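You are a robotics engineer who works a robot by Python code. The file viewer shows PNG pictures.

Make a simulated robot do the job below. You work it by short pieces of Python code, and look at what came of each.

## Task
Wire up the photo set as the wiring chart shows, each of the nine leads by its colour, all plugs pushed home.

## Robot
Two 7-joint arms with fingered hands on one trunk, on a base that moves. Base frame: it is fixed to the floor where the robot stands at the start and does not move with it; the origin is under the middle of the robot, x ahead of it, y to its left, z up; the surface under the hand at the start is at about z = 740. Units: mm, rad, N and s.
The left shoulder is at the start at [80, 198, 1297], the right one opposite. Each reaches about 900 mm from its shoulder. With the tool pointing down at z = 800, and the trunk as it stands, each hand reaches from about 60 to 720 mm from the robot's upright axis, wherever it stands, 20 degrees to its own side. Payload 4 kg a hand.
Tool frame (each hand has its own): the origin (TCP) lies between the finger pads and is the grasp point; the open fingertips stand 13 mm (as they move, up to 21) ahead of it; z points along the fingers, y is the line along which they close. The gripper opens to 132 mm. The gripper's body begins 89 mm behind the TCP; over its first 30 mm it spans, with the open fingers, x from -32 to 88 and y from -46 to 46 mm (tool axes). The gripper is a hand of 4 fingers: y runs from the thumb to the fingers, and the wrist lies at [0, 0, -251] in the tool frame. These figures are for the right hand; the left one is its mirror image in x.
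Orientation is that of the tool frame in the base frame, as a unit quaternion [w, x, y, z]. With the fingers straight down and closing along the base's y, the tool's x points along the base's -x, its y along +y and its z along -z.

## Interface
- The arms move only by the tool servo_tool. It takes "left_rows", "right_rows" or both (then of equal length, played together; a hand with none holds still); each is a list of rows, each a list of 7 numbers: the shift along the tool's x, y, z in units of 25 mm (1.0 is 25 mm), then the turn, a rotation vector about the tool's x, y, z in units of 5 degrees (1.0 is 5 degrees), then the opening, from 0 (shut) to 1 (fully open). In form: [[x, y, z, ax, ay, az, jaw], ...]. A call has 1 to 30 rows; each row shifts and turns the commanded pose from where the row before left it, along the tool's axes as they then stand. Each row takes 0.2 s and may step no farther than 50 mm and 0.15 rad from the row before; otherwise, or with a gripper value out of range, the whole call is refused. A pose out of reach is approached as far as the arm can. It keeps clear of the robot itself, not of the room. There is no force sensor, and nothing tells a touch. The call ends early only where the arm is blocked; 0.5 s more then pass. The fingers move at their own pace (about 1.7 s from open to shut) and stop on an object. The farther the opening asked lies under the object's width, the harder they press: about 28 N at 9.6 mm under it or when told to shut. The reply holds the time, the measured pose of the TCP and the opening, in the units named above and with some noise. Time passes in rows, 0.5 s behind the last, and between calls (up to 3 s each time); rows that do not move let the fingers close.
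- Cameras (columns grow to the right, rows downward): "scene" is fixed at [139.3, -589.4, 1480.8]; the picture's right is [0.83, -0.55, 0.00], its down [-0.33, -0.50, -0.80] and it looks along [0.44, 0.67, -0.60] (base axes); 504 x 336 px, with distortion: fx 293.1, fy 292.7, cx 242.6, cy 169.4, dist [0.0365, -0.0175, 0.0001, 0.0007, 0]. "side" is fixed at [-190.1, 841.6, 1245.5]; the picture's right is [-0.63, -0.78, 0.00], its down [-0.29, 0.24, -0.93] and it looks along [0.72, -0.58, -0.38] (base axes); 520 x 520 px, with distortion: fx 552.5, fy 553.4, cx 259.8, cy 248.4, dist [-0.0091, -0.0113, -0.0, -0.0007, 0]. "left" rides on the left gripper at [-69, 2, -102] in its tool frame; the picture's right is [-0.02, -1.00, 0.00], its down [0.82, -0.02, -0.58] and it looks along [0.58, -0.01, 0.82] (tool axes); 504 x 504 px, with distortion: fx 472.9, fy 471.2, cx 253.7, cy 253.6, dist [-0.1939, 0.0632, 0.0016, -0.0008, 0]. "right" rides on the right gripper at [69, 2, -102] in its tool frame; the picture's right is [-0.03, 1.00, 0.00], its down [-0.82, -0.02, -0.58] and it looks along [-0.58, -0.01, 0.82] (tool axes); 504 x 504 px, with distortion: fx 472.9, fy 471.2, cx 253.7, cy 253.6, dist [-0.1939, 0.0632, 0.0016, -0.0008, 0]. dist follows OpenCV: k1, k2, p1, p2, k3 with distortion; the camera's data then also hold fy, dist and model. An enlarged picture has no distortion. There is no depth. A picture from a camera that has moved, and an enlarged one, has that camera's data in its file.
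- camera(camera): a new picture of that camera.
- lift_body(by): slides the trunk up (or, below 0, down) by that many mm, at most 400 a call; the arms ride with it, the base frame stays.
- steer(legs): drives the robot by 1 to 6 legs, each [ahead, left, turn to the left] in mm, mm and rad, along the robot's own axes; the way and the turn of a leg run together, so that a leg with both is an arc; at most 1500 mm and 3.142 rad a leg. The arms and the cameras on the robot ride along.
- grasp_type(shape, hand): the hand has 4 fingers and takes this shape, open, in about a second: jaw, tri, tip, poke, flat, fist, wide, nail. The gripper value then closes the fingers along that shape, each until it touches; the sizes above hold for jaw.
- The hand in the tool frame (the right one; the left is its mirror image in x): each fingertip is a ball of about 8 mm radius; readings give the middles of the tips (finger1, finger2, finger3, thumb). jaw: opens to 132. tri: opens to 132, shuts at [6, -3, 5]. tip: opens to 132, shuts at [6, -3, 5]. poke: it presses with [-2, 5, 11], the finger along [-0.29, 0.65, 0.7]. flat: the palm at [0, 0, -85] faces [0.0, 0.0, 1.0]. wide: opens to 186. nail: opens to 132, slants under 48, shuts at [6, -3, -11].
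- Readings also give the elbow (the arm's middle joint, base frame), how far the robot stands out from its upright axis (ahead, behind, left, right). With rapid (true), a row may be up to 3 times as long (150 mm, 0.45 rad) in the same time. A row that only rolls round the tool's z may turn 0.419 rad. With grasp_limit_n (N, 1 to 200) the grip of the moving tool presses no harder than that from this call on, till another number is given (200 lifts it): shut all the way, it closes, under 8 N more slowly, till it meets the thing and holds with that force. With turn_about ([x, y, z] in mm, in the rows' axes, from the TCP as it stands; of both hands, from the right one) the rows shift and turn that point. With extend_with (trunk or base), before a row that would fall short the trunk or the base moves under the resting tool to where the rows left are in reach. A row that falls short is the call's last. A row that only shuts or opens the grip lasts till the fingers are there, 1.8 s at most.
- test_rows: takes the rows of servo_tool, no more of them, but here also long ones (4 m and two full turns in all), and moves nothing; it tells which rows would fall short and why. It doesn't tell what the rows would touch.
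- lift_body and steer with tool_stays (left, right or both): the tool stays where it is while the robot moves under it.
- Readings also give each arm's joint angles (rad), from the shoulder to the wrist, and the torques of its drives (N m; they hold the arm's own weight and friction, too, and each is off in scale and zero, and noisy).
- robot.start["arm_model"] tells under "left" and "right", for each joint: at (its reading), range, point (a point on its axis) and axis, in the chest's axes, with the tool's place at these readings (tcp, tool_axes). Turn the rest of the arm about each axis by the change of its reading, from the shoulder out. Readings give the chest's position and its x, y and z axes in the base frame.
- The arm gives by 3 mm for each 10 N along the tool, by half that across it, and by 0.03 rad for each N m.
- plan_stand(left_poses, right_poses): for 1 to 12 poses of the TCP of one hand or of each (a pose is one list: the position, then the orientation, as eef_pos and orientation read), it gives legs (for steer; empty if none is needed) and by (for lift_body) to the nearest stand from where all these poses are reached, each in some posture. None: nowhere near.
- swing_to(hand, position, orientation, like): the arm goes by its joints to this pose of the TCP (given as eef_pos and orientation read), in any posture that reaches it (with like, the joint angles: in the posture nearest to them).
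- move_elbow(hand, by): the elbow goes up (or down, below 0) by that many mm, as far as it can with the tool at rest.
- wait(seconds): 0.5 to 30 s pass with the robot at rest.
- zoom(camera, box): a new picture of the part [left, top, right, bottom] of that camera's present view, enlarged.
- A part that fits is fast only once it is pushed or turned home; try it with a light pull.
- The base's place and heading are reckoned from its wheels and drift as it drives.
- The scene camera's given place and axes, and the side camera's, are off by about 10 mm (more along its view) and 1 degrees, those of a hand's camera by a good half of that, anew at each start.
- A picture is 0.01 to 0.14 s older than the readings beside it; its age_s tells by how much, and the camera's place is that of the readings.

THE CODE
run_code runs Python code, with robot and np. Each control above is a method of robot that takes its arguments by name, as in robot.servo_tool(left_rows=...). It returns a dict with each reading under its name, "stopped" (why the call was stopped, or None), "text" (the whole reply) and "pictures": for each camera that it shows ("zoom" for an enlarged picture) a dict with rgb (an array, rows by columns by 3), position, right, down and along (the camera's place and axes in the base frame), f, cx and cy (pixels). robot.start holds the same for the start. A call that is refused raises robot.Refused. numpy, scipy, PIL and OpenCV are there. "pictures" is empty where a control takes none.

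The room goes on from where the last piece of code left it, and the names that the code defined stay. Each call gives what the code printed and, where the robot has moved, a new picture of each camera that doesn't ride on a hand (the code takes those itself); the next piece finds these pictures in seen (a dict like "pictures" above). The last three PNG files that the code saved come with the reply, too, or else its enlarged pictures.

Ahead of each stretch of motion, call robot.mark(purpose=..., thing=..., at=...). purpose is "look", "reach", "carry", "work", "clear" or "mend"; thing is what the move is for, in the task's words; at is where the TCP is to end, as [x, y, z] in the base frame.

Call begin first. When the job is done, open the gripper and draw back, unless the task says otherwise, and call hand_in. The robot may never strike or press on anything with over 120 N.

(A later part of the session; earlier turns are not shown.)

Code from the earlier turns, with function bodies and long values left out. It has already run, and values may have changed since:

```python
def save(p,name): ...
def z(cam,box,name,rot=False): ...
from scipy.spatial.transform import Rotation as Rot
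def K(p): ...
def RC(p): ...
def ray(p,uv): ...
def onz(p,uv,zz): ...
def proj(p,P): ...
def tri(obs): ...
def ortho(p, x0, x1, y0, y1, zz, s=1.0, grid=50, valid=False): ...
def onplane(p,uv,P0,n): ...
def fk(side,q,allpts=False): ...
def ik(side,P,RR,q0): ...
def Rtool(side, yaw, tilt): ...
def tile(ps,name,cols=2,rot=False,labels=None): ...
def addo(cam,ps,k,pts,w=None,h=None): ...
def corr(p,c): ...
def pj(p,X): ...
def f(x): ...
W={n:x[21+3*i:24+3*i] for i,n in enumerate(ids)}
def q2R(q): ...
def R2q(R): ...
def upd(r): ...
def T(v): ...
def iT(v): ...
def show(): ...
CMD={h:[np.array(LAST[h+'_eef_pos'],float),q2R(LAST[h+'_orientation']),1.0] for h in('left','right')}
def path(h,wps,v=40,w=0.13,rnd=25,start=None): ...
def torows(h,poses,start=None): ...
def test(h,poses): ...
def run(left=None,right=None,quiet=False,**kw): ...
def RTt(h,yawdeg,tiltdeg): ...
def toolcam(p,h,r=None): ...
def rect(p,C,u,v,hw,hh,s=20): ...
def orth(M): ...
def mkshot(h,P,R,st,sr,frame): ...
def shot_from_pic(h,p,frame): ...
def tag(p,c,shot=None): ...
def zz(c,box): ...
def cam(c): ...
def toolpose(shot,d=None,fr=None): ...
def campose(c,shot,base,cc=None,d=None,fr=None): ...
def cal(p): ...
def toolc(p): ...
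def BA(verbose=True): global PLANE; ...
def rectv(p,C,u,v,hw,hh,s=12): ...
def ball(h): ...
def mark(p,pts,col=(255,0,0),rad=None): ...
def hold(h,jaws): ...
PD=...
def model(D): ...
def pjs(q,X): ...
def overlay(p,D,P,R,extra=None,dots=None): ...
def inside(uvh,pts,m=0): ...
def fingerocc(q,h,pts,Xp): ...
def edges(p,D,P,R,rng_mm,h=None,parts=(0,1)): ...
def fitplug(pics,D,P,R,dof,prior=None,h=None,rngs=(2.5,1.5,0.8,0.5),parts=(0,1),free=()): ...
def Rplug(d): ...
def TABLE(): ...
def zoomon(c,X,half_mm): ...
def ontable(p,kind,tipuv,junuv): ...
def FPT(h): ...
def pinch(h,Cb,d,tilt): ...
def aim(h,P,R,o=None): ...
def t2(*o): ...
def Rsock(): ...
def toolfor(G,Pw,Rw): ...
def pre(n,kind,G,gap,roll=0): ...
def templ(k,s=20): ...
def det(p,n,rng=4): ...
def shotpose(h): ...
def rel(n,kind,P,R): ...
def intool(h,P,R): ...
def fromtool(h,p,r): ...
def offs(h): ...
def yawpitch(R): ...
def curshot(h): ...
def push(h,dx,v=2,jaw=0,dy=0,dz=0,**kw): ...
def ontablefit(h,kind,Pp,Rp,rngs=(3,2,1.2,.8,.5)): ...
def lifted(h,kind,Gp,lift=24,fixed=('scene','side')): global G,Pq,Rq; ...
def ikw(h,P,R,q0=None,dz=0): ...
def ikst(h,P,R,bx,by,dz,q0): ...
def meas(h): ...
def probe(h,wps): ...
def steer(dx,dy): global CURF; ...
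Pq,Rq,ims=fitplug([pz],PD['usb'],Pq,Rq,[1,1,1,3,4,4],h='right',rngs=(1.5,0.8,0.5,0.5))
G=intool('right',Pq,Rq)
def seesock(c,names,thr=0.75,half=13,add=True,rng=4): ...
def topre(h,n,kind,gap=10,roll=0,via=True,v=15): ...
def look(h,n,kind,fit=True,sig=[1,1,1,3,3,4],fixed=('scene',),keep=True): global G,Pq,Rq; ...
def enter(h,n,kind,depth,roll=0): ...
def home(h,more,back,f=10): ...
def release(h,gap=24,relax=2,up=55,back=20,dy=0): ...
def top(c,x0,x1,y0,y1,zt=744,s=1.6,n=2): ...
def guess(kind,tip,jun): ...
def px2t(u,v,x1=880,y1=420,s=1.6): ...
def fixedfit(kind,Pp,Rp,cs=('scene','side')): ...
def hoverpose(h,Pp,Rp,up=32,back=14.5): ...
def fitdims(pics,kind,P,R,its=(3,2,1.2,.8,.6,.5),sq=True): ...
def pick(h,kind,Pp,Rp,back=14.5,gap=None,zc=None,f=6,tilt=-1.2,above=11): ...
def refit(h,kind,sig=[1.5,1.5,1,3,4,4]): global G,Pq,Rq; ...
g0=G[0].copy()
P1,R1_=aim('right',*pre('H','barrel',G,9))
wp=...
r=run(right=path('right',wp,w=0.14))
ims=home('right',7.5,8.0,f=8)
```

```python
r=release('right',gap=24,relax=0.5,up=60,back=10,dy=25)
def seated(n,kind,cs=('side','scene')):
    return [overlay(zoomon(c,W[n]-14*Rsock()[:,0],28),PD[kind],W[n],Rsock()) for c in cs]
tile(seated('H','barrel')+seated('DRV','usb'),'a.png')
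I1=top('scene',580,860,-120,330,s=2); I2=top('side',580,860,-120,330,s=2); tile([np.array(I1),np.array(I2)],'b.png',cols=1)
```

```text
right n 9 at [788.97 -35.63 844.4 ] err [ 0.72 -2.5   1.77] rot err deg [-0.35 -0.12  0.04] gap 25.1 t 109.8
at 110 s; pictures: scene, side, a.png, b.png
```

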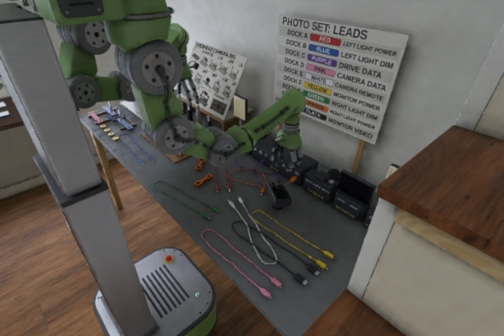

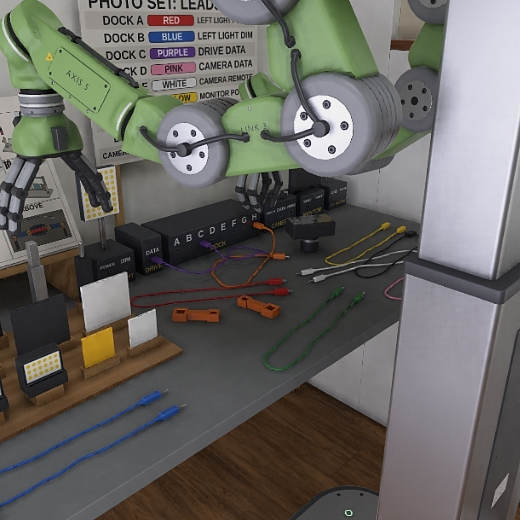

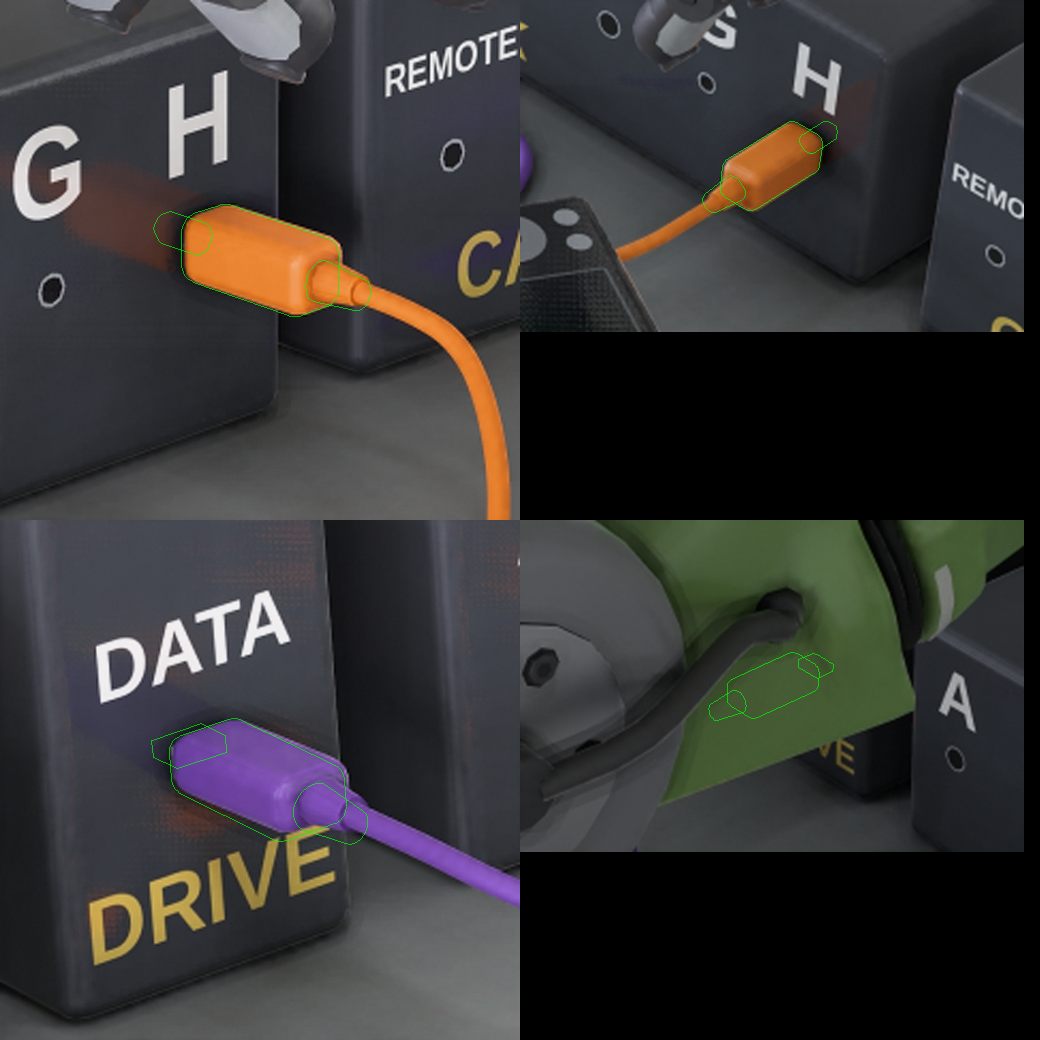

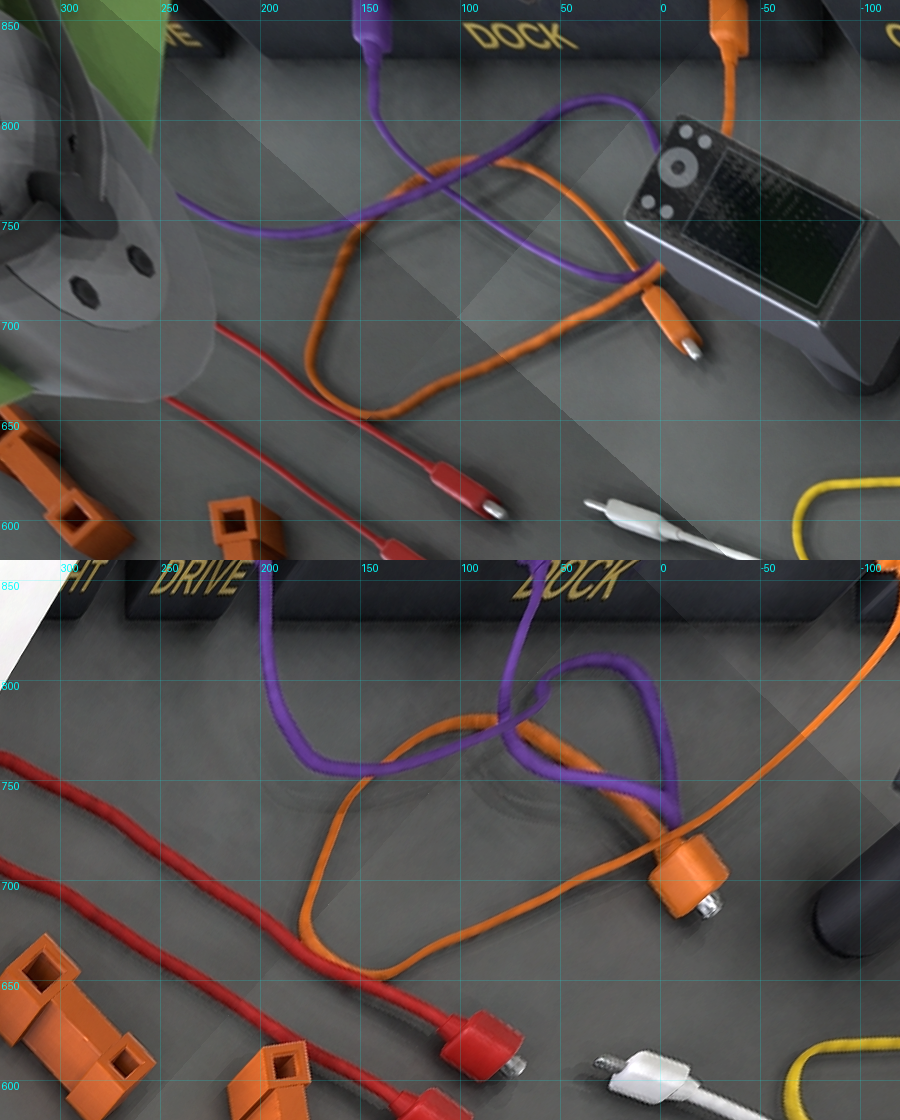

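```python
Pp,Rp=guess('barrel',(683,-19),(722,10)); Pp,Rp,ims=fixedfit('barrel',Pp,Rp,cs=('side',))
P,R=aim('right',*hoverpose('right',Pp,Rp,up=50))
for dz in (0,-50): print(probe('right',[(T([740,20,850]),RTt('right',-70,0)),(P+[0,0,30],R),(P+[0,0,dz],R)])[:260])
tile([zoomon('side',Pp-25*Rp[:,0],55),zoomon('scene',Pp-25*Rp[:,0],55)]+ims,'a.png',cols=3)
```

```text
fit d [ 0.08  2.01  0.    0.    0.   -1.34] sd [0.21 0.29 0.01 0.01 0.01 1.39] n [70] medres 0.04
plug [692.8  -14.22 746.09] yaw -144.5 nosedown 0.0 roll -0.0
every row is in reach
right hand would fall short: row 3 (row 3: joint 7 at its end (1 is at the shoulder); short by 52.0 mm and 0.0 rad; another posture of the arm reaches the last pose; with extend_with the robot looks for a place from which the rows are in reach)
at 110 s; pictures: scene, side, a.png
```

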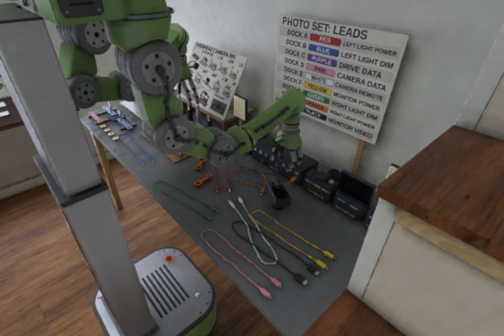

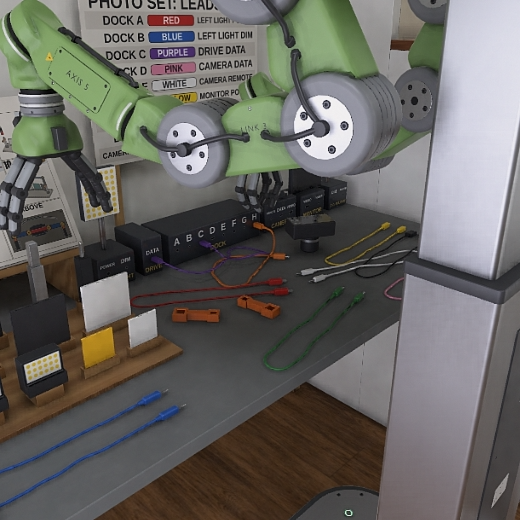

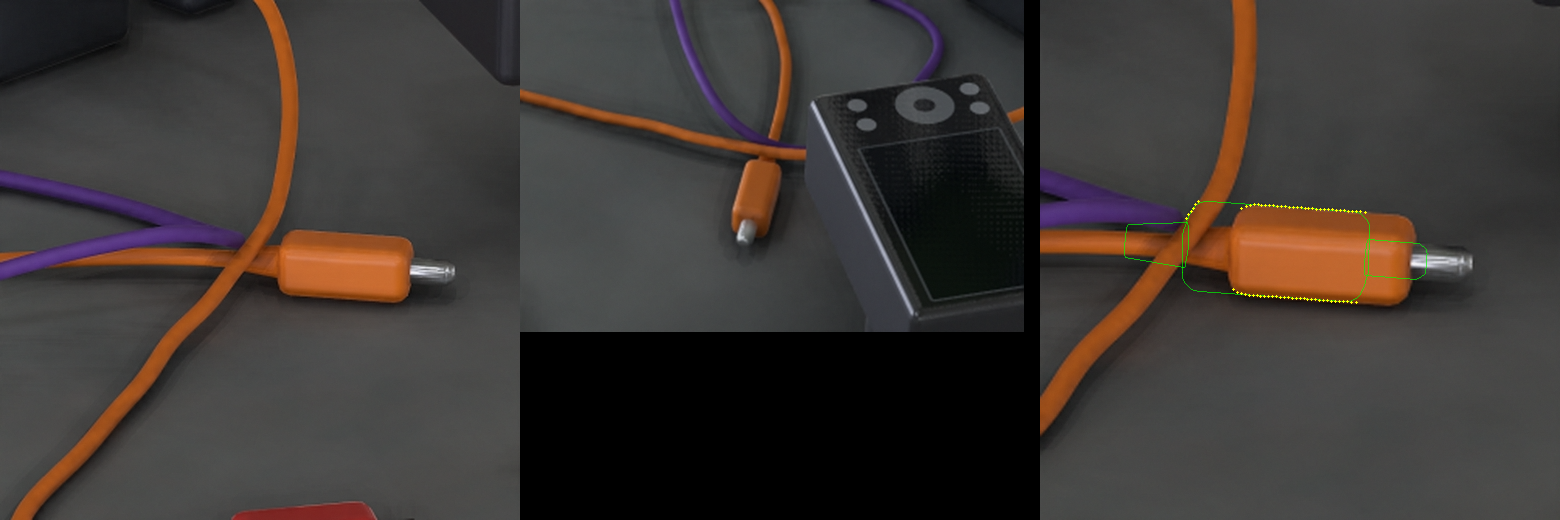

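```python
Pp=Pp+7*Rp[:,0]; Pp,Rp,ims=fixedfit('barrel',Pp,Rp)
Cb=Pp-16.5*Rp[:,0]; dd=T([np.cos(np.radians(-116)),np.sin(np.radians(-116)),0]); Cb[2]=749.2
robot.mark(purpose='reach',thing='orange lead, second plug',at=pinch('right',Cb,dd,-18)[0].tolist())
P,R=aim('right',*pinch('right',Cb+[0,0,30]+T([4,9,0]),dd,-18))
wp=[(T([745,35,850]),RTt('right',-70,-6),28/132),(P+T([3,8,35]),R,28/132,30),(P,R,28/132,15)]
ps=path('right',wp); t=robot.test_rows(right_rows=torows('right',ps+[(P+[0,0,-30],R,.2)]))['text']; print(t)
assert t.startswith('every')
r=run(right=ps,grasp_limit_n=6); print(r['right_joint angles'],r['right_elbow'])
Pp,Rp,ims=ontablefit('right','barrel',Pp,Rp)
tile(ims+[cam('right'),zoomon('side',T([700,-25,785]),70),zoomon('scene',T([700,-25,785]),80)],'a.png')
```

```text
fit d [-0.03 -0.05  0.   -0.   -0.   -0.06] sd [0.09 0.23 0.01 0.01 0.01 0.82] n [2, 108] medres 0.09
plug [687.09 -18.2  746.09] yaw -144.5 nosedown -0.0 roll -0.0
every row is in reach
right fingertips at the last pose, as now bent (base frame): [[731.0, 105.0, 760.0], [719.0, 72.0, 749.0], [681.0, 86.0, 749.0], [693.0, 119.0, 760.0]]
right n 21 at [711.82  17.21 789.5 ] err [ 0.2  -1.64  2.03] rot err deg [-0.33  0.28  0.04] gap 27.7 t 114.3
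[0.183, -0.01, 0.089, 1.813, 2.641, 2.257, 2.686] [380.6, 39.9, 968.8]
fit d [ 0.8  -2.85  0.   -0.    0.   -0.23] sd [0.06 0.04 0.01 0.01 0.01 0.17] n [179] medres 0.31
plug [684.79 -16.33 746.09] yaw -144.8 nosedown 0.0 roll -0.0
at 114 s; pictures: scene, side, a.png
```

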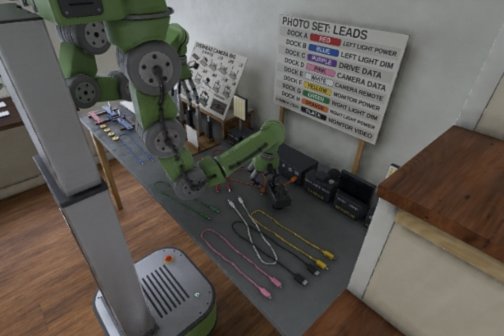

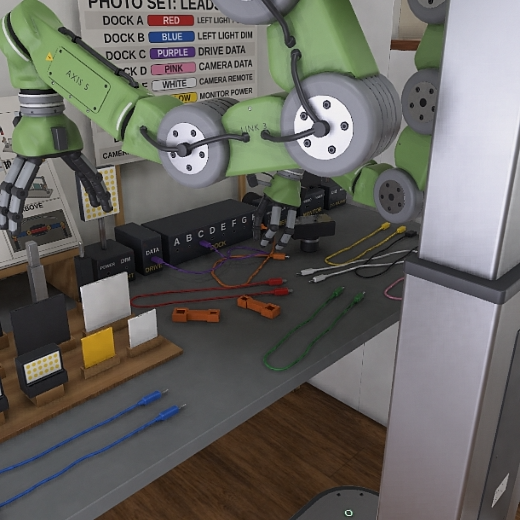

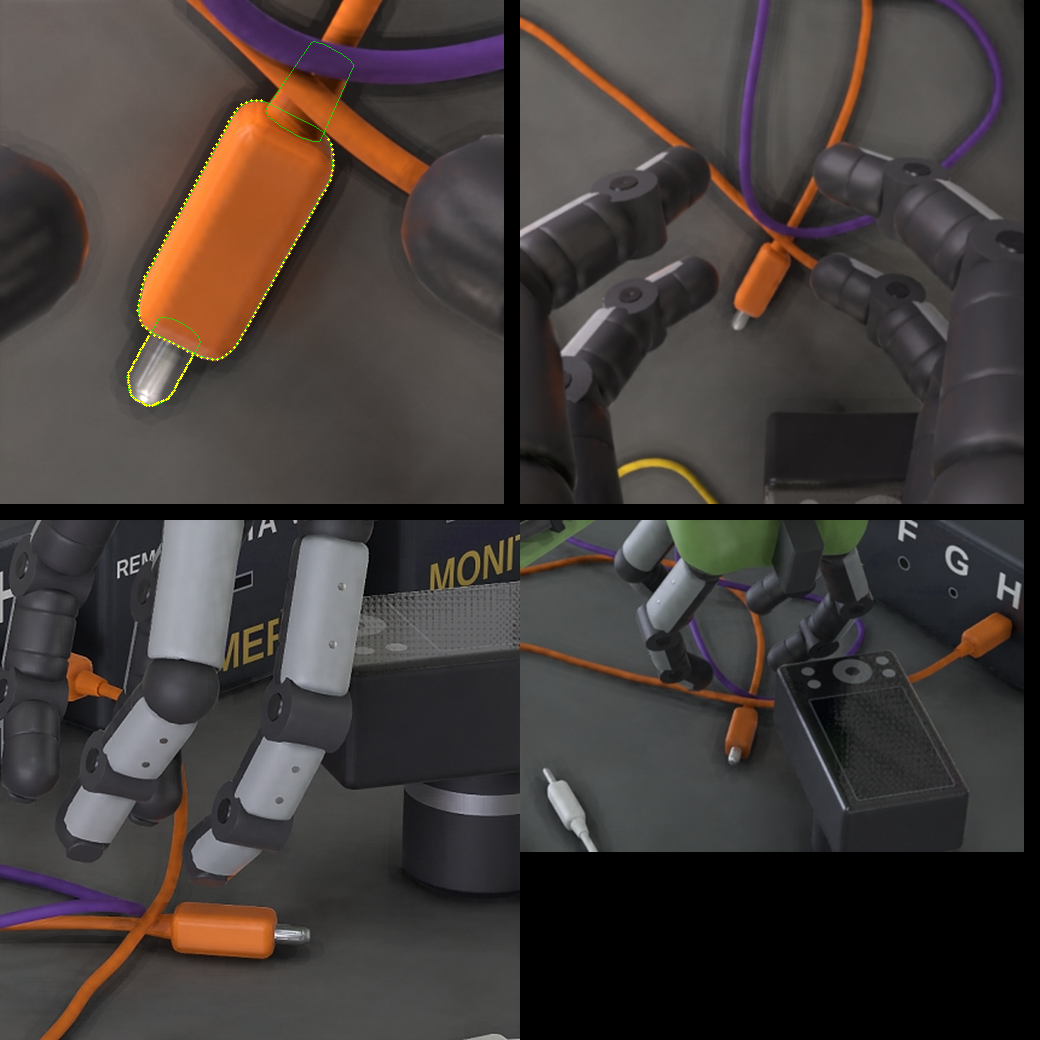

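```python
hc=cam('right'); q=cal(hc)
print('cam lower edge',iT(onz(q,(250,414),783.5)),iT(onz(q,(395,414),783.5)),'upper',iT(onz(q,(248,485),812.5)),iT(onz(q,(365,485),812.5)))
pz=zoomon('right',Pp-12*Rp[:,0],28); sdz=zoomon('side',T([700,-25,785]),70)
def curve3(pa,ptsa,pb,ptsb):
    out=[]; B=np.array(ptsb,float); B=np.concatenate([np.linspace(B[i],B[i+1],30) for i in range(len(B)-1)])
    for uv in ptsa:
        best=min((tri([(cal(pa),uv),(cal(pb),b)]) for b in B),key=lambda t:t[1][0]); out.append((iT(best[0]).round(1).tolist(),round(float(best[1][0]),1)))
    return out
print('near leg',curve3(pz,[(200,10),(300,100),(360,143),(415,178)],sdz,[(60,1020-520),(110,965-520),(150,925-520),(172,880-520),(180,830-520),(178,770-520)]))
print('purple',curve3(pz,[(240,10),(320,58),(400,68),(490,55)],sdz,[(0,920-520),(60,905-520),(110,903-520),(145,910-520),(100,897-520),(50,880-520),(0,872-520)]))
print(iT(Pp),iT(Pp-28*Rp[:,0]))
```

```text
cam lower edge [683.38 -41.37 783.5 ] [727.92 -65.22 783.5 ] upper [681.24 -45.25 812.5 ] [711.7  -61.66 812.5 ]
near leg [([703.3, 18.5, 751.1], 0.1), ([708.4, 5.6, 753.7], 0.0), ([712.0, -1.1, 755.1], 0.1), ([715.5, -7.0, 755.6], 0.0)]
purple [([708.0, 17.8, 758.4], 0.0), ([712.3, 8.7, 753.6], 0.0), ([719.0, 3.0, 750.1], 0.0), ([728.1, -0.8, 747.1], 0.1)]
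[684.79 -16.33 746.09] [707.73  -0.27 746.09]
at 114 s; pictures: 436_zoom.png, 437_zoom.png
```

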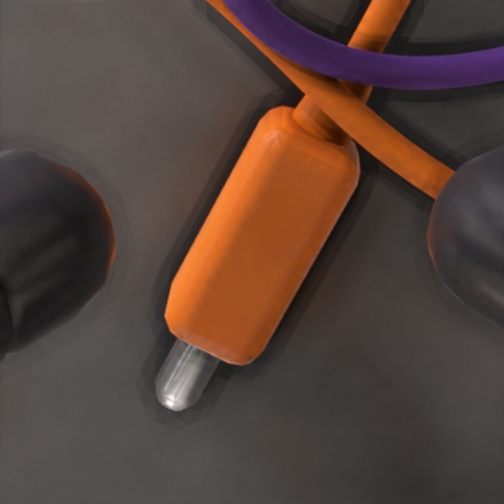

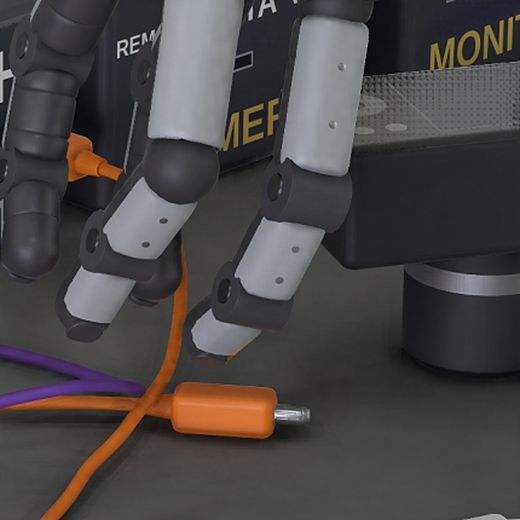

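```python
Cb=Pp-14*Rp[:,0]; Cb[2]=748.0
Pw,Rw=pinch('right',Cb,dd,-22); P,R=aim('right',Pw,Rw); P[2]=Pw[2]
r=run(right=path('right',[(P+T([1,2,13]),R,23/132,10),(P,R,23/132,6)])); print(r['right_joint torques'])
a=zoomon('right',Pp-14*Rp[:,0],45)
r=run(right=hold('right',[5.5/132]*3)); print(r['right_fingertips'])
tile([a,zoomon('right',Pp-14*Rp[:,0],45),zoomon('side',T([700,-25,775]),60),zoomon('scene',T([700,-25,785]),70)],'a.png')
```

```text
right n 6 at [702.62   6.54 761.9 ] err [-0.76 -1.95  2.8 ] rot err deg [-0.16  0.21  0.17] gap 22.1 t 115.8
[-0.16, 6.92, 5.96, 4.93, -0.07, 0.05, 0.12]
right n 3 at [702.86   6.01 762.4 ] err [-0.51 -2.48  3.3 ] rot err deg [-0.43  0.22  0.08] gap 5.3 t 117.5
[[18.6, 11.6, 5.3], [-18.4, 12.9, 6.1], [-17.7, -12.2, 6.1], [18.9, -10.0, 4.9]]
at 118 s; pictures: scene, side, a.png
```

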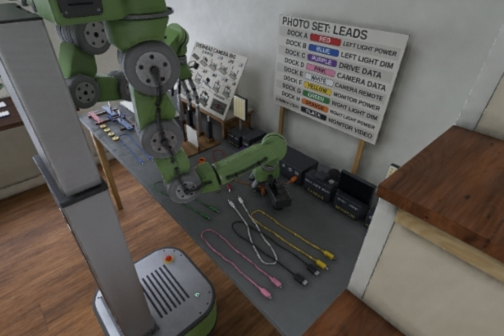

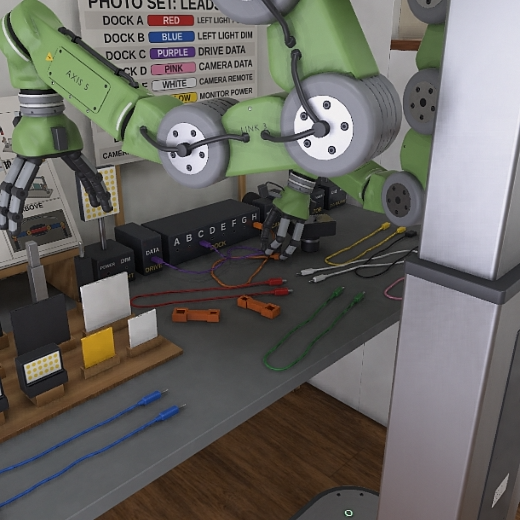

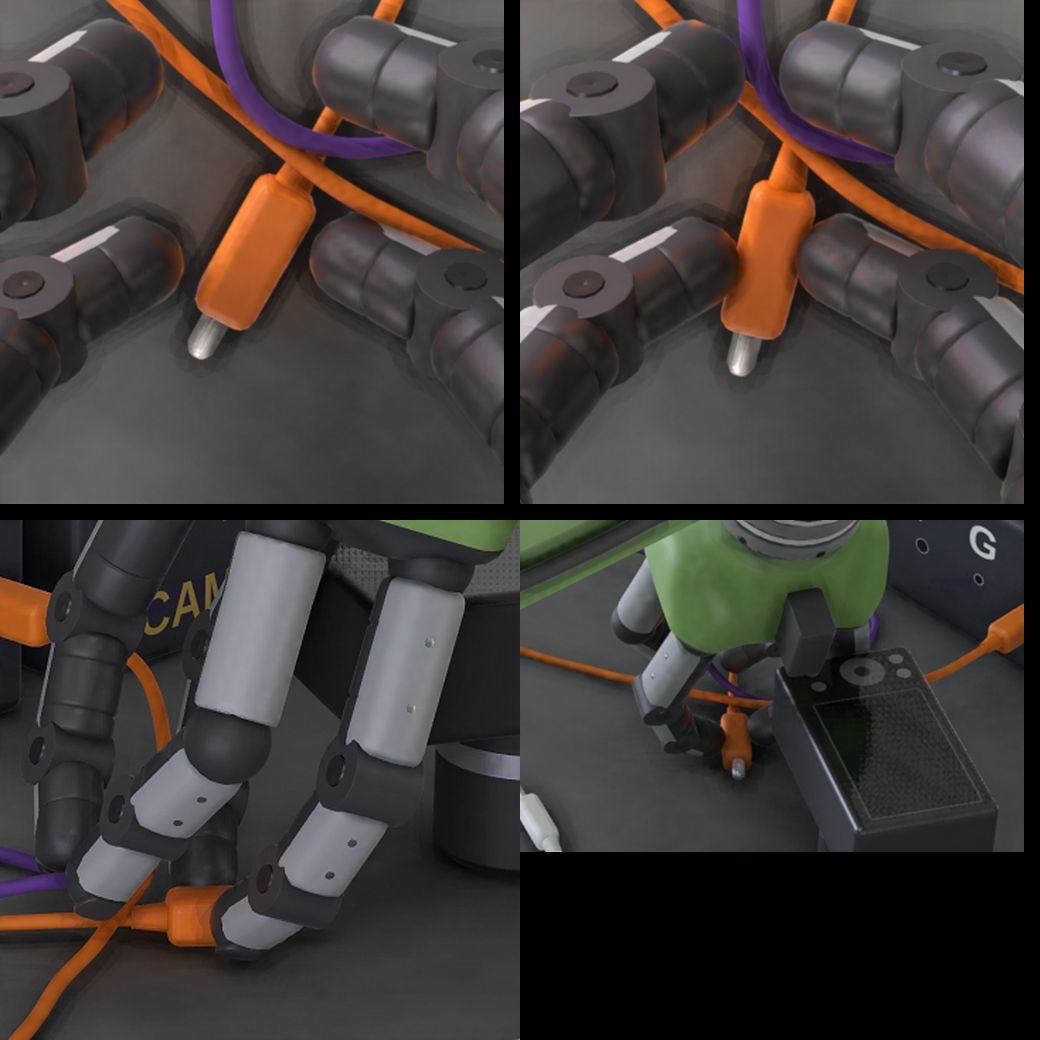

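```python
robot.mark(purpose='work',thing='orange lead, second plug: slide it out from under the cords',at=T([648,8,762]).tolist())
P,R,j=CMD['right']
r=run(right=path('right',[(P+T([-20,0,2.5]),R,j,7),(P+T([-55,-4,2.5]),R,j,10)])); print(r['right_fingertips'])
X=ball('right')
tile([cam('right'),zoomon('side',X+T([20,0,10]),70),zoomon('scene',X+T([20,0,10]),90)],'a.png',cols=3)
```

```text
right n 9 at [648.63   2.15 763.7 ] err [ 0.25 -2.34  2.1 ] rot err deg [-0.18  0.23  0.11] gap 5.2 t 119.8
[[18.6, 11.6, 5.3], [-18.1, 12.6, 5.0], [-18.0, -12.7, 5.8], [18.9, -10.0, 4.9]]
at 120 s; pictures: scene, side, a.png
```

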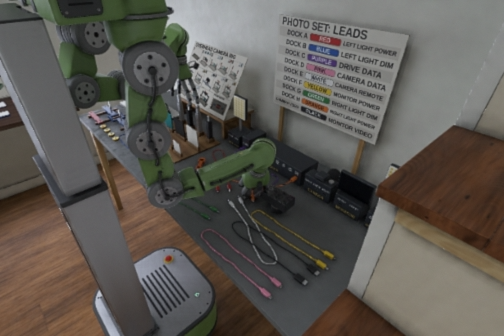

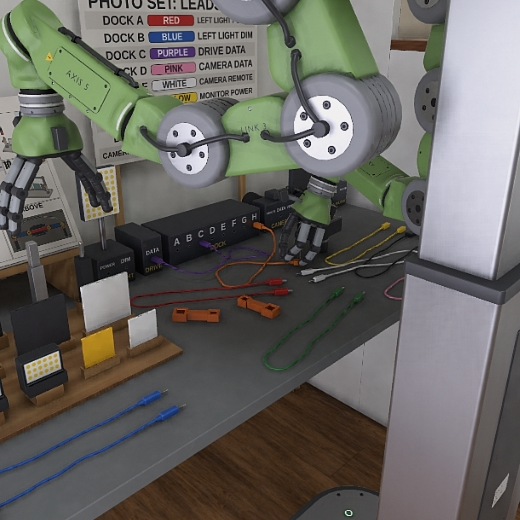

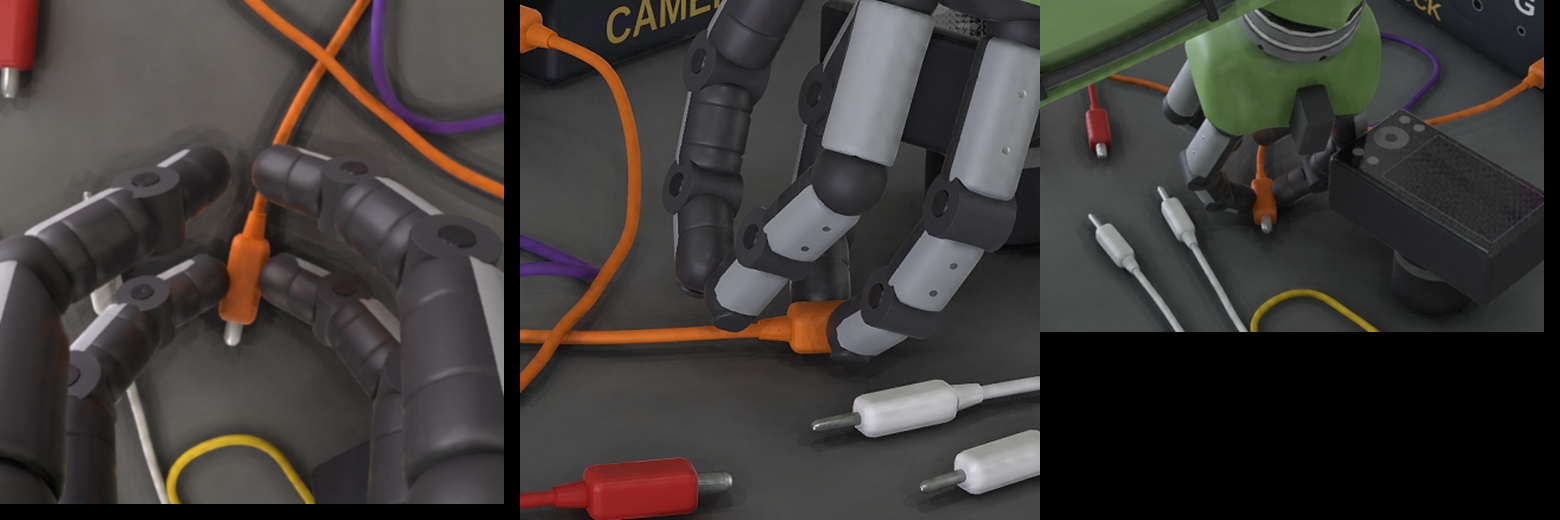

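```python
cs_=zoomon('scene',T([680,-100,790]),95); ds_=zoomon('side',T([680,-100,790]),95)
I=top('scene',590,790,-200,0,zt=813,s=3,n=1)
tile([cs_,ds_,np.array(I)],'a.png',cols=3)
```

```text
at 120 s; pictures: a.png
```

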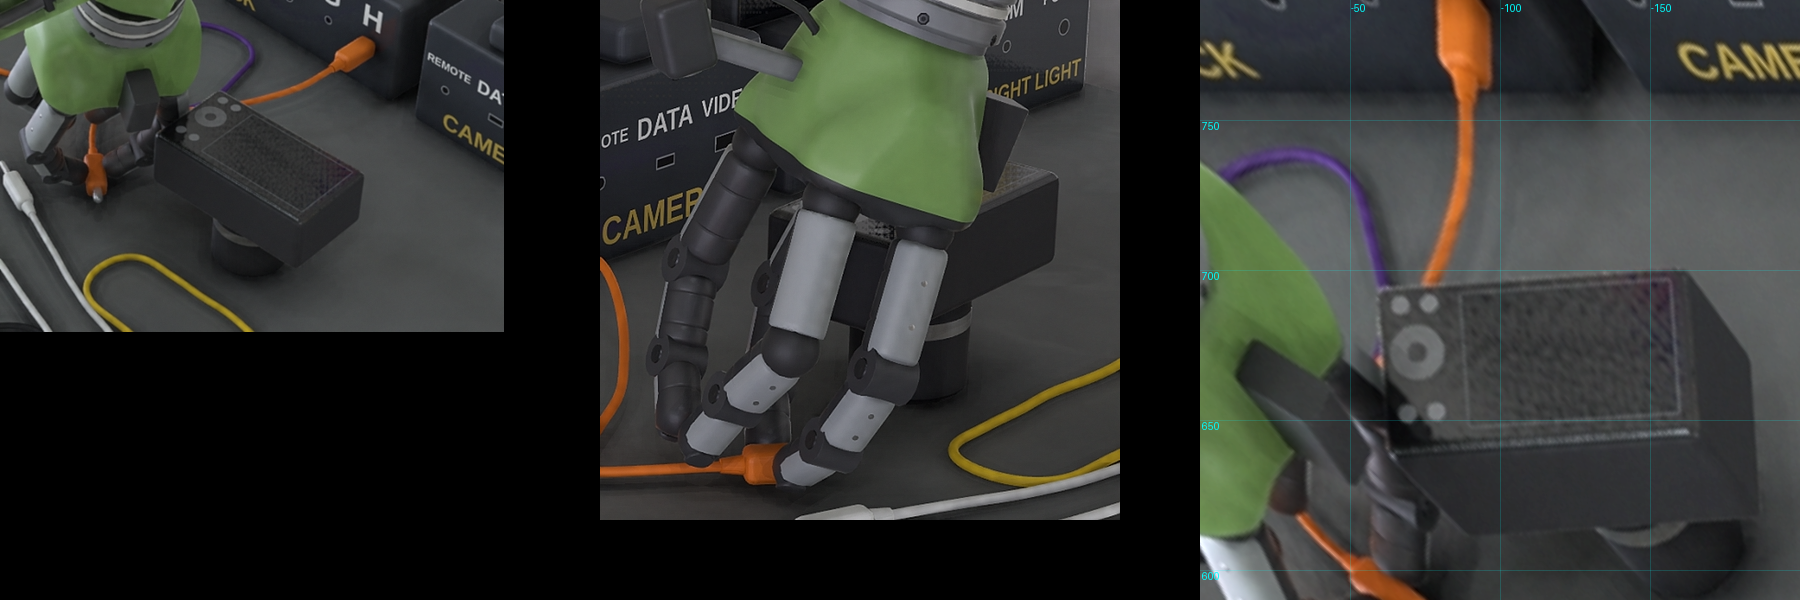

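```python
CC0=dict(center=(685,-101),ang=-115.6)
robot.mark(purpose='reach',thing='orange lead, second plug',at=T([652,4,754]).tolist())
P,R,j=CMD['right']; Cb=P+R@FPT('right')
d2=T([np.cos(np.radians(-124)),np.sin(np.radians(-124)),0])
Pa,Ra_=pinch('right',Cb+[0,0,1],dd,-8); Pb,Rb_=pinch('right',Cb+[0,0,3]+T([1,2,0]),d2,-1.2)
ps=[(P-[0,0,1.5],R,16/132),(P-[0,0,1.5],R,23/132)]; ps+=path('right',[(Pa,Ra_,23/132),(Pb,Rb_,23/132)],w=0.1,start=ps[-1])
t=robot.test_rows(right_rows=torows('right',ps))['text']; print(t); assert t.startswith('every')
r=run(right=ps); print(r['right_joint angles'])
a=cam('right'); tile([a,zoomon('scene',T([660,-60,780]),90)],'a.png')
```

```text
every row is in reach
right fingertips at the last pose, as now bent (base frame): [[666.0, 87.0, 756.0], [650.0, 55.0, 755.0], [629.0, 66.0, 754.0], [648.0, 98.0, 756.0]]
right n 8 at [652.61   6.44 761.8 ] err [-0.31 -1.52  3.33] rot err deg [-0.35 -0.17  0.21] gap 22.6 t 122.1
[0.021, -0.133, 0.106, 1.876, 2.302, 2.318, 2.864]
at 122 s; pictures: scene, side, a.png
```

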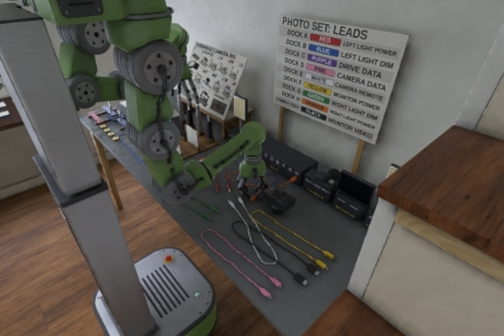

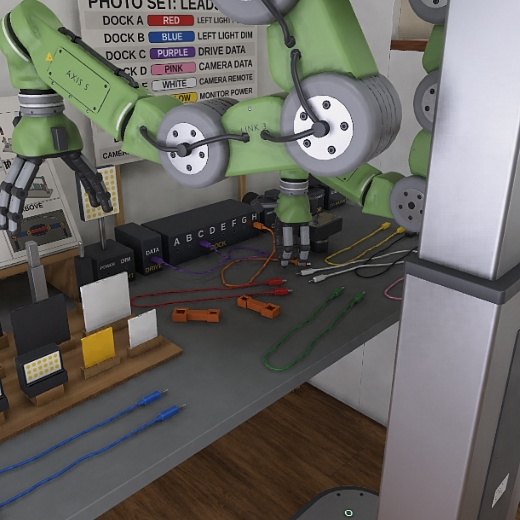

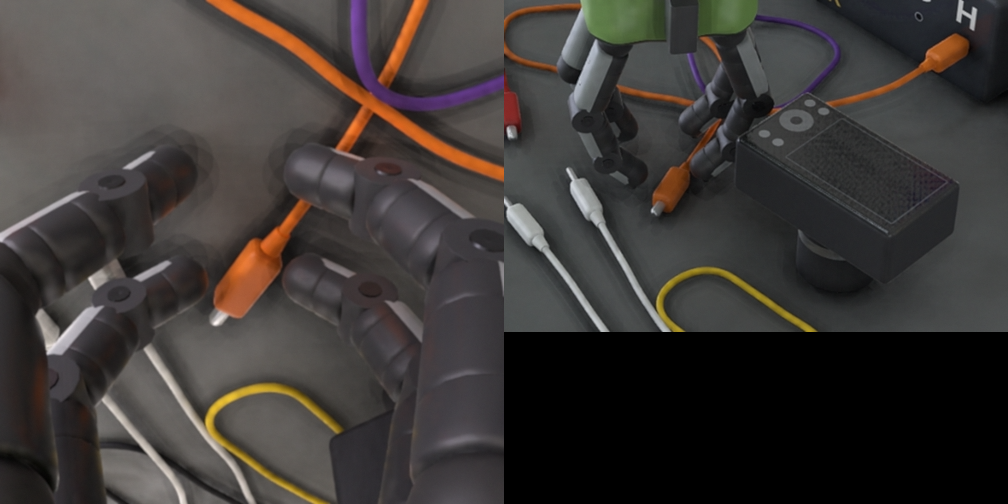

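```python
a=cam('right'); X=ball('right'); tile([a,zoomon('right',X,35),zoomon('side',X,45)],'a.png',cols=3)
top('scene',560,860,-200,250,s=2).save('b.png')
```

```text
at 122 s; pictures: a.png, b.png
```

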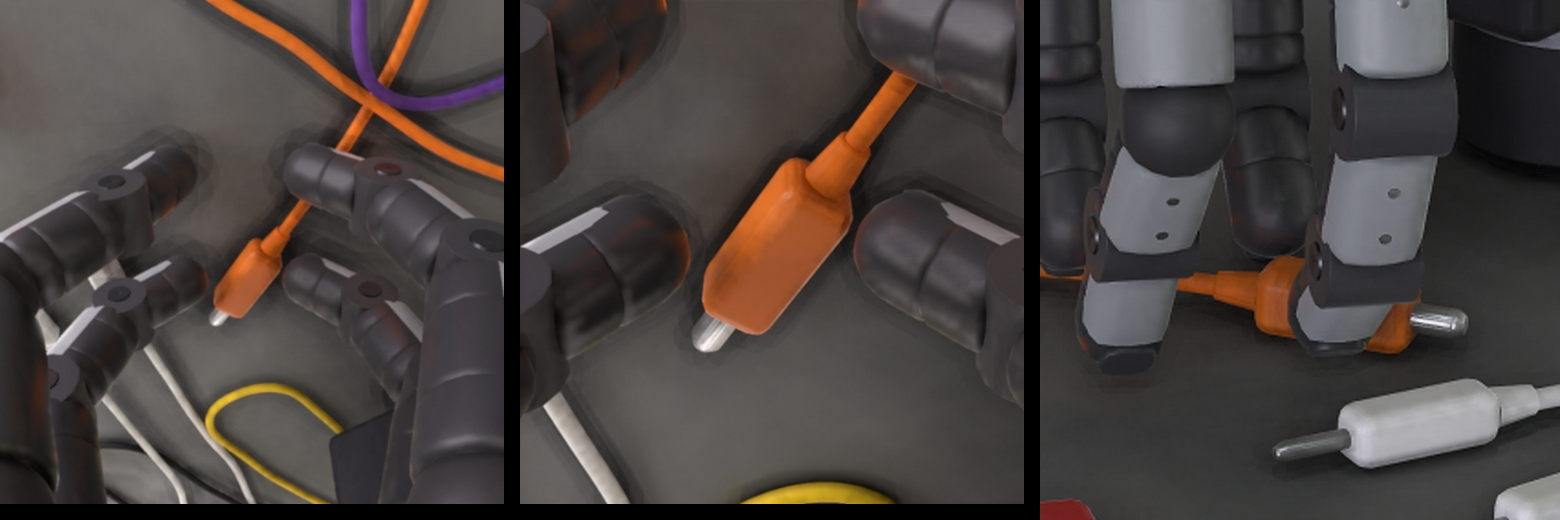

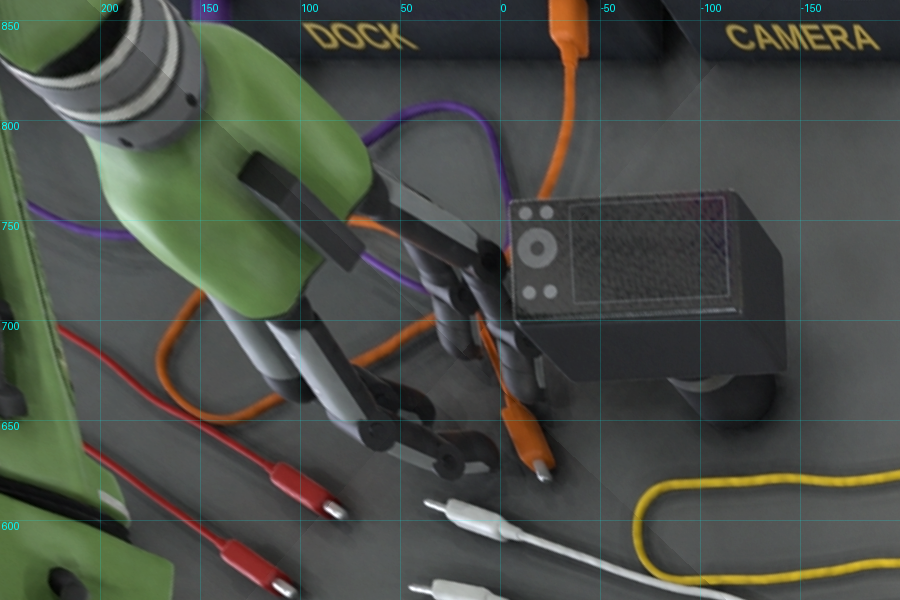

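```python
Pp,Rp=ontable(a,'barrel',(214,324),(286,227)); Pp,Rp,ims=ontablefit('right','barrel',Pp,Rp)
Cb=Pp-17*Rp[:,0]; Cb[2]=747.4; print(iT(Cb)); d2=T([np.cos(np.radians(-120)),np.sin(np.radians(-120)),0])
Pw,Rw=pinch('right',Cb,d2,-0.3); P,R=aim('right',Pw,Rw); P[2]=Pw[2]
r=run(right=path('right',[(P+[0,0,9],R,46/132,2.5),(P,R,46/132,5)])); print(r['right_joint torques'])
a=cam('right'); b=zoomon('scene',T([660,-40,770]),70); tile([a,b],'a.png')
```

```text
fit d [ 0.12 -0.45  0.   -0.    0.   -1.11] sd [0.08 0.04 0.01 0.01 0.01 0.19] n [168] medres 0.35
plug [624.66 -21.57 746.09] yaw -157.0 nosedown 0.0 roll -0.0
[640.34 -15.   747.4 ]
right n 6 at [649.9    1.81 756.3 ] err [-0.54 -1.84  4.11] rot err deg [-0.26  0.03  0.18] gap 45.0 t 123.7
[-0.04, 5.07, 5.94, 5.47, -0.03, -0.05, 0.06]
at 124 s; pictures: scene, side, a.png
```

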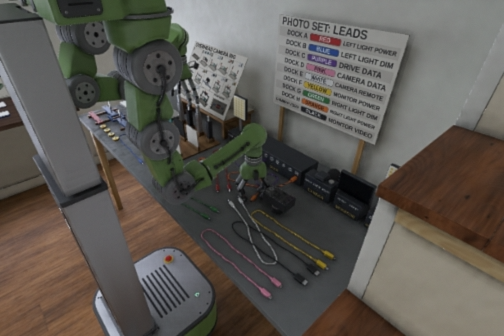

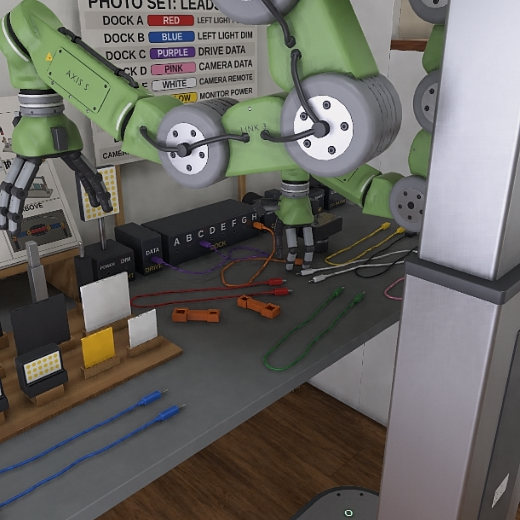

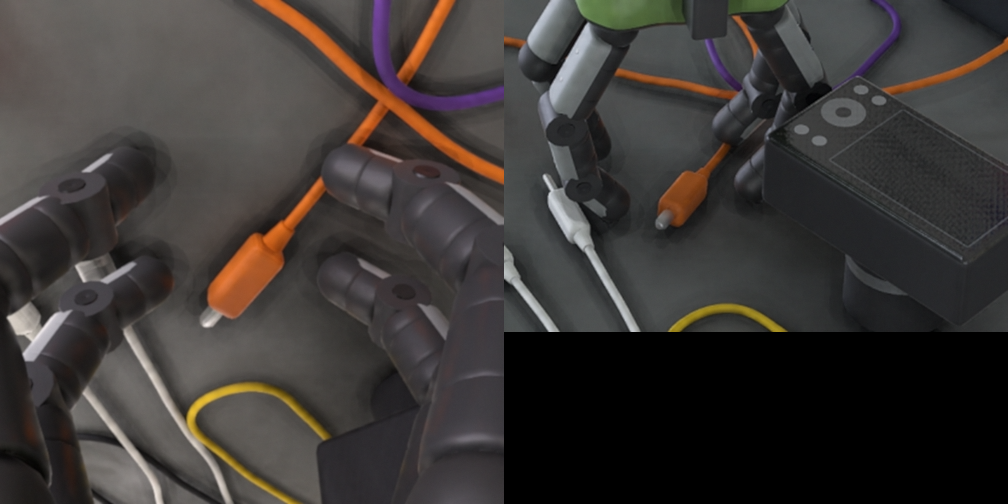

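```python
r=run(right=hold('right',[38/132,30/132,22/132,14/132,0,0,0])); print(r['right_fingertips'],r['right_joint torques'])
X=ball('right'); a=zoomon('right',X+T([5,8,0]),36); tile([a,zoomon('side',X,40),zoomon('scene',X,40)],'a.png',cols=3)
```

```text
right n 7 at [651.37   1.45 755.6 ] err [ 0.93 -2.2   3.41] rot err deg [-0.26  0.03  0.03] gap 0.0 t 127.5
[[17.8, 10.1, 5.5], [-17.4, 10.7, 4.3], [-17.9, -9.7, 3.9], [19.1, -2.5, 5.1]] [-0.25, 4.76, 5.57, 4.95, 0.16, 0.5, -0.06]
at 128 s; pictures: scene, side, a.png
```

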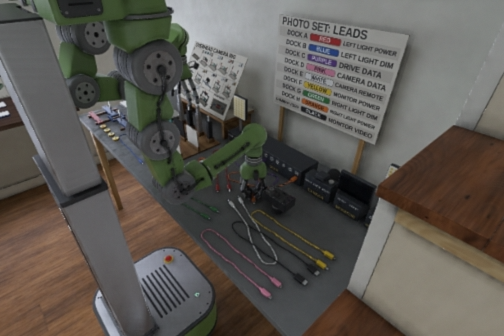

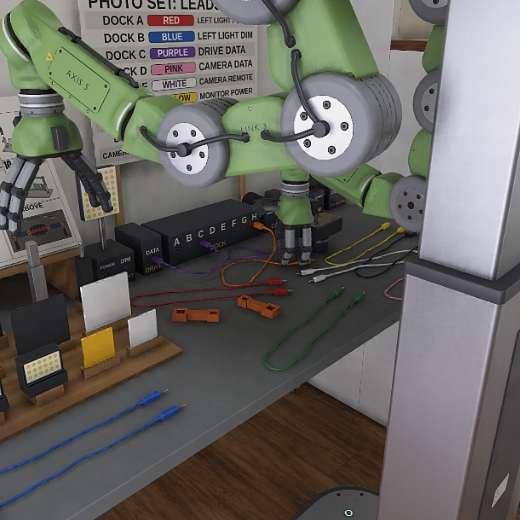

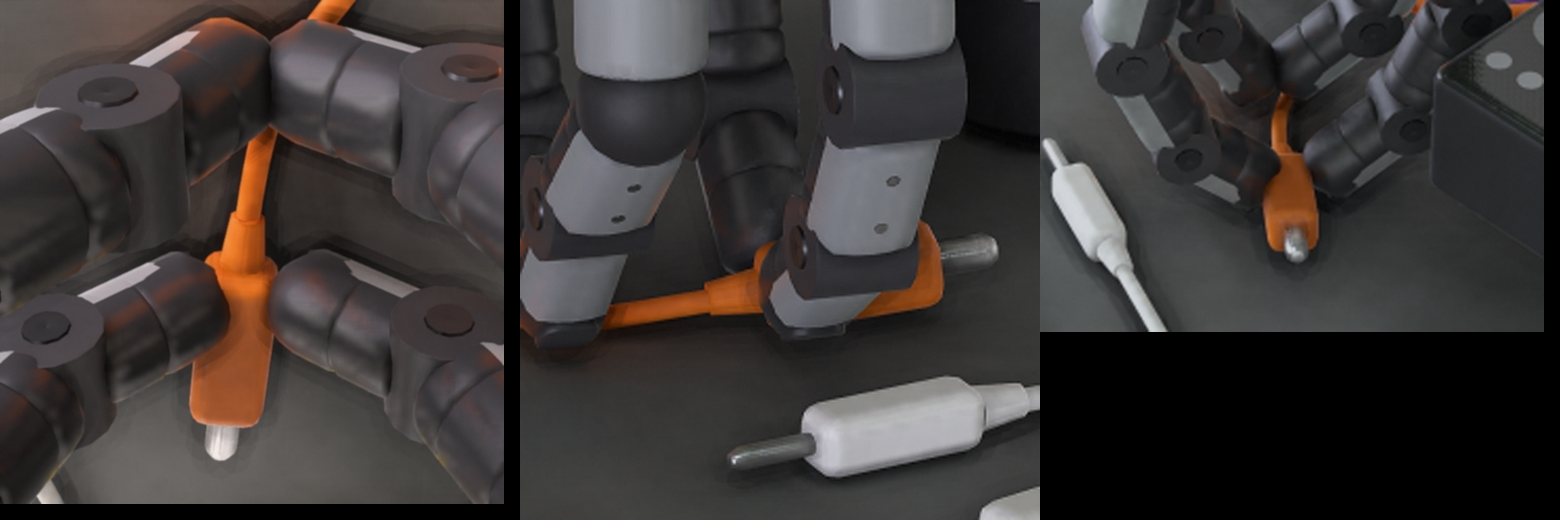

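```python
robot.mark(purpose='carry',thing='orange lead, second plug, to right light POWER',at=T([775,-424,783]).tolist())
Rg=np.diag([-1.,1,-1])@Rot.from_euler('ZY',[-8,-6],degrees=True).as_matrix()
lifted('right','barrel',(np.array([-39.5,-3,5.]),Rg),lift=16)
```

```text
right n 3 at [648.68  -0.17 770.7 ] err [-1.76 -3.82  2.51] rot err deg [-0.26  0.29 -0.07] gap 0.0 t 128.9
[[17.8, 10.1, 5.5], [-17.4, 10.7, 4.3], [-17.9, -9.7, 3.9], [19.1, -2.5, 5.1]]
fit d [ 1.33 -1.15  0.75  0.72 -1.21  1.12] sd [0.49 0.07 0.57 1.68 0.76 0.36] n [101] medres 0.08
in tool [-40.57  -4.31   4.11] expected [-39.5  -3.    5. ] turn [ 0.72 -1.21  1.12]
at 130 s; pictures: scene, side, a.png
```

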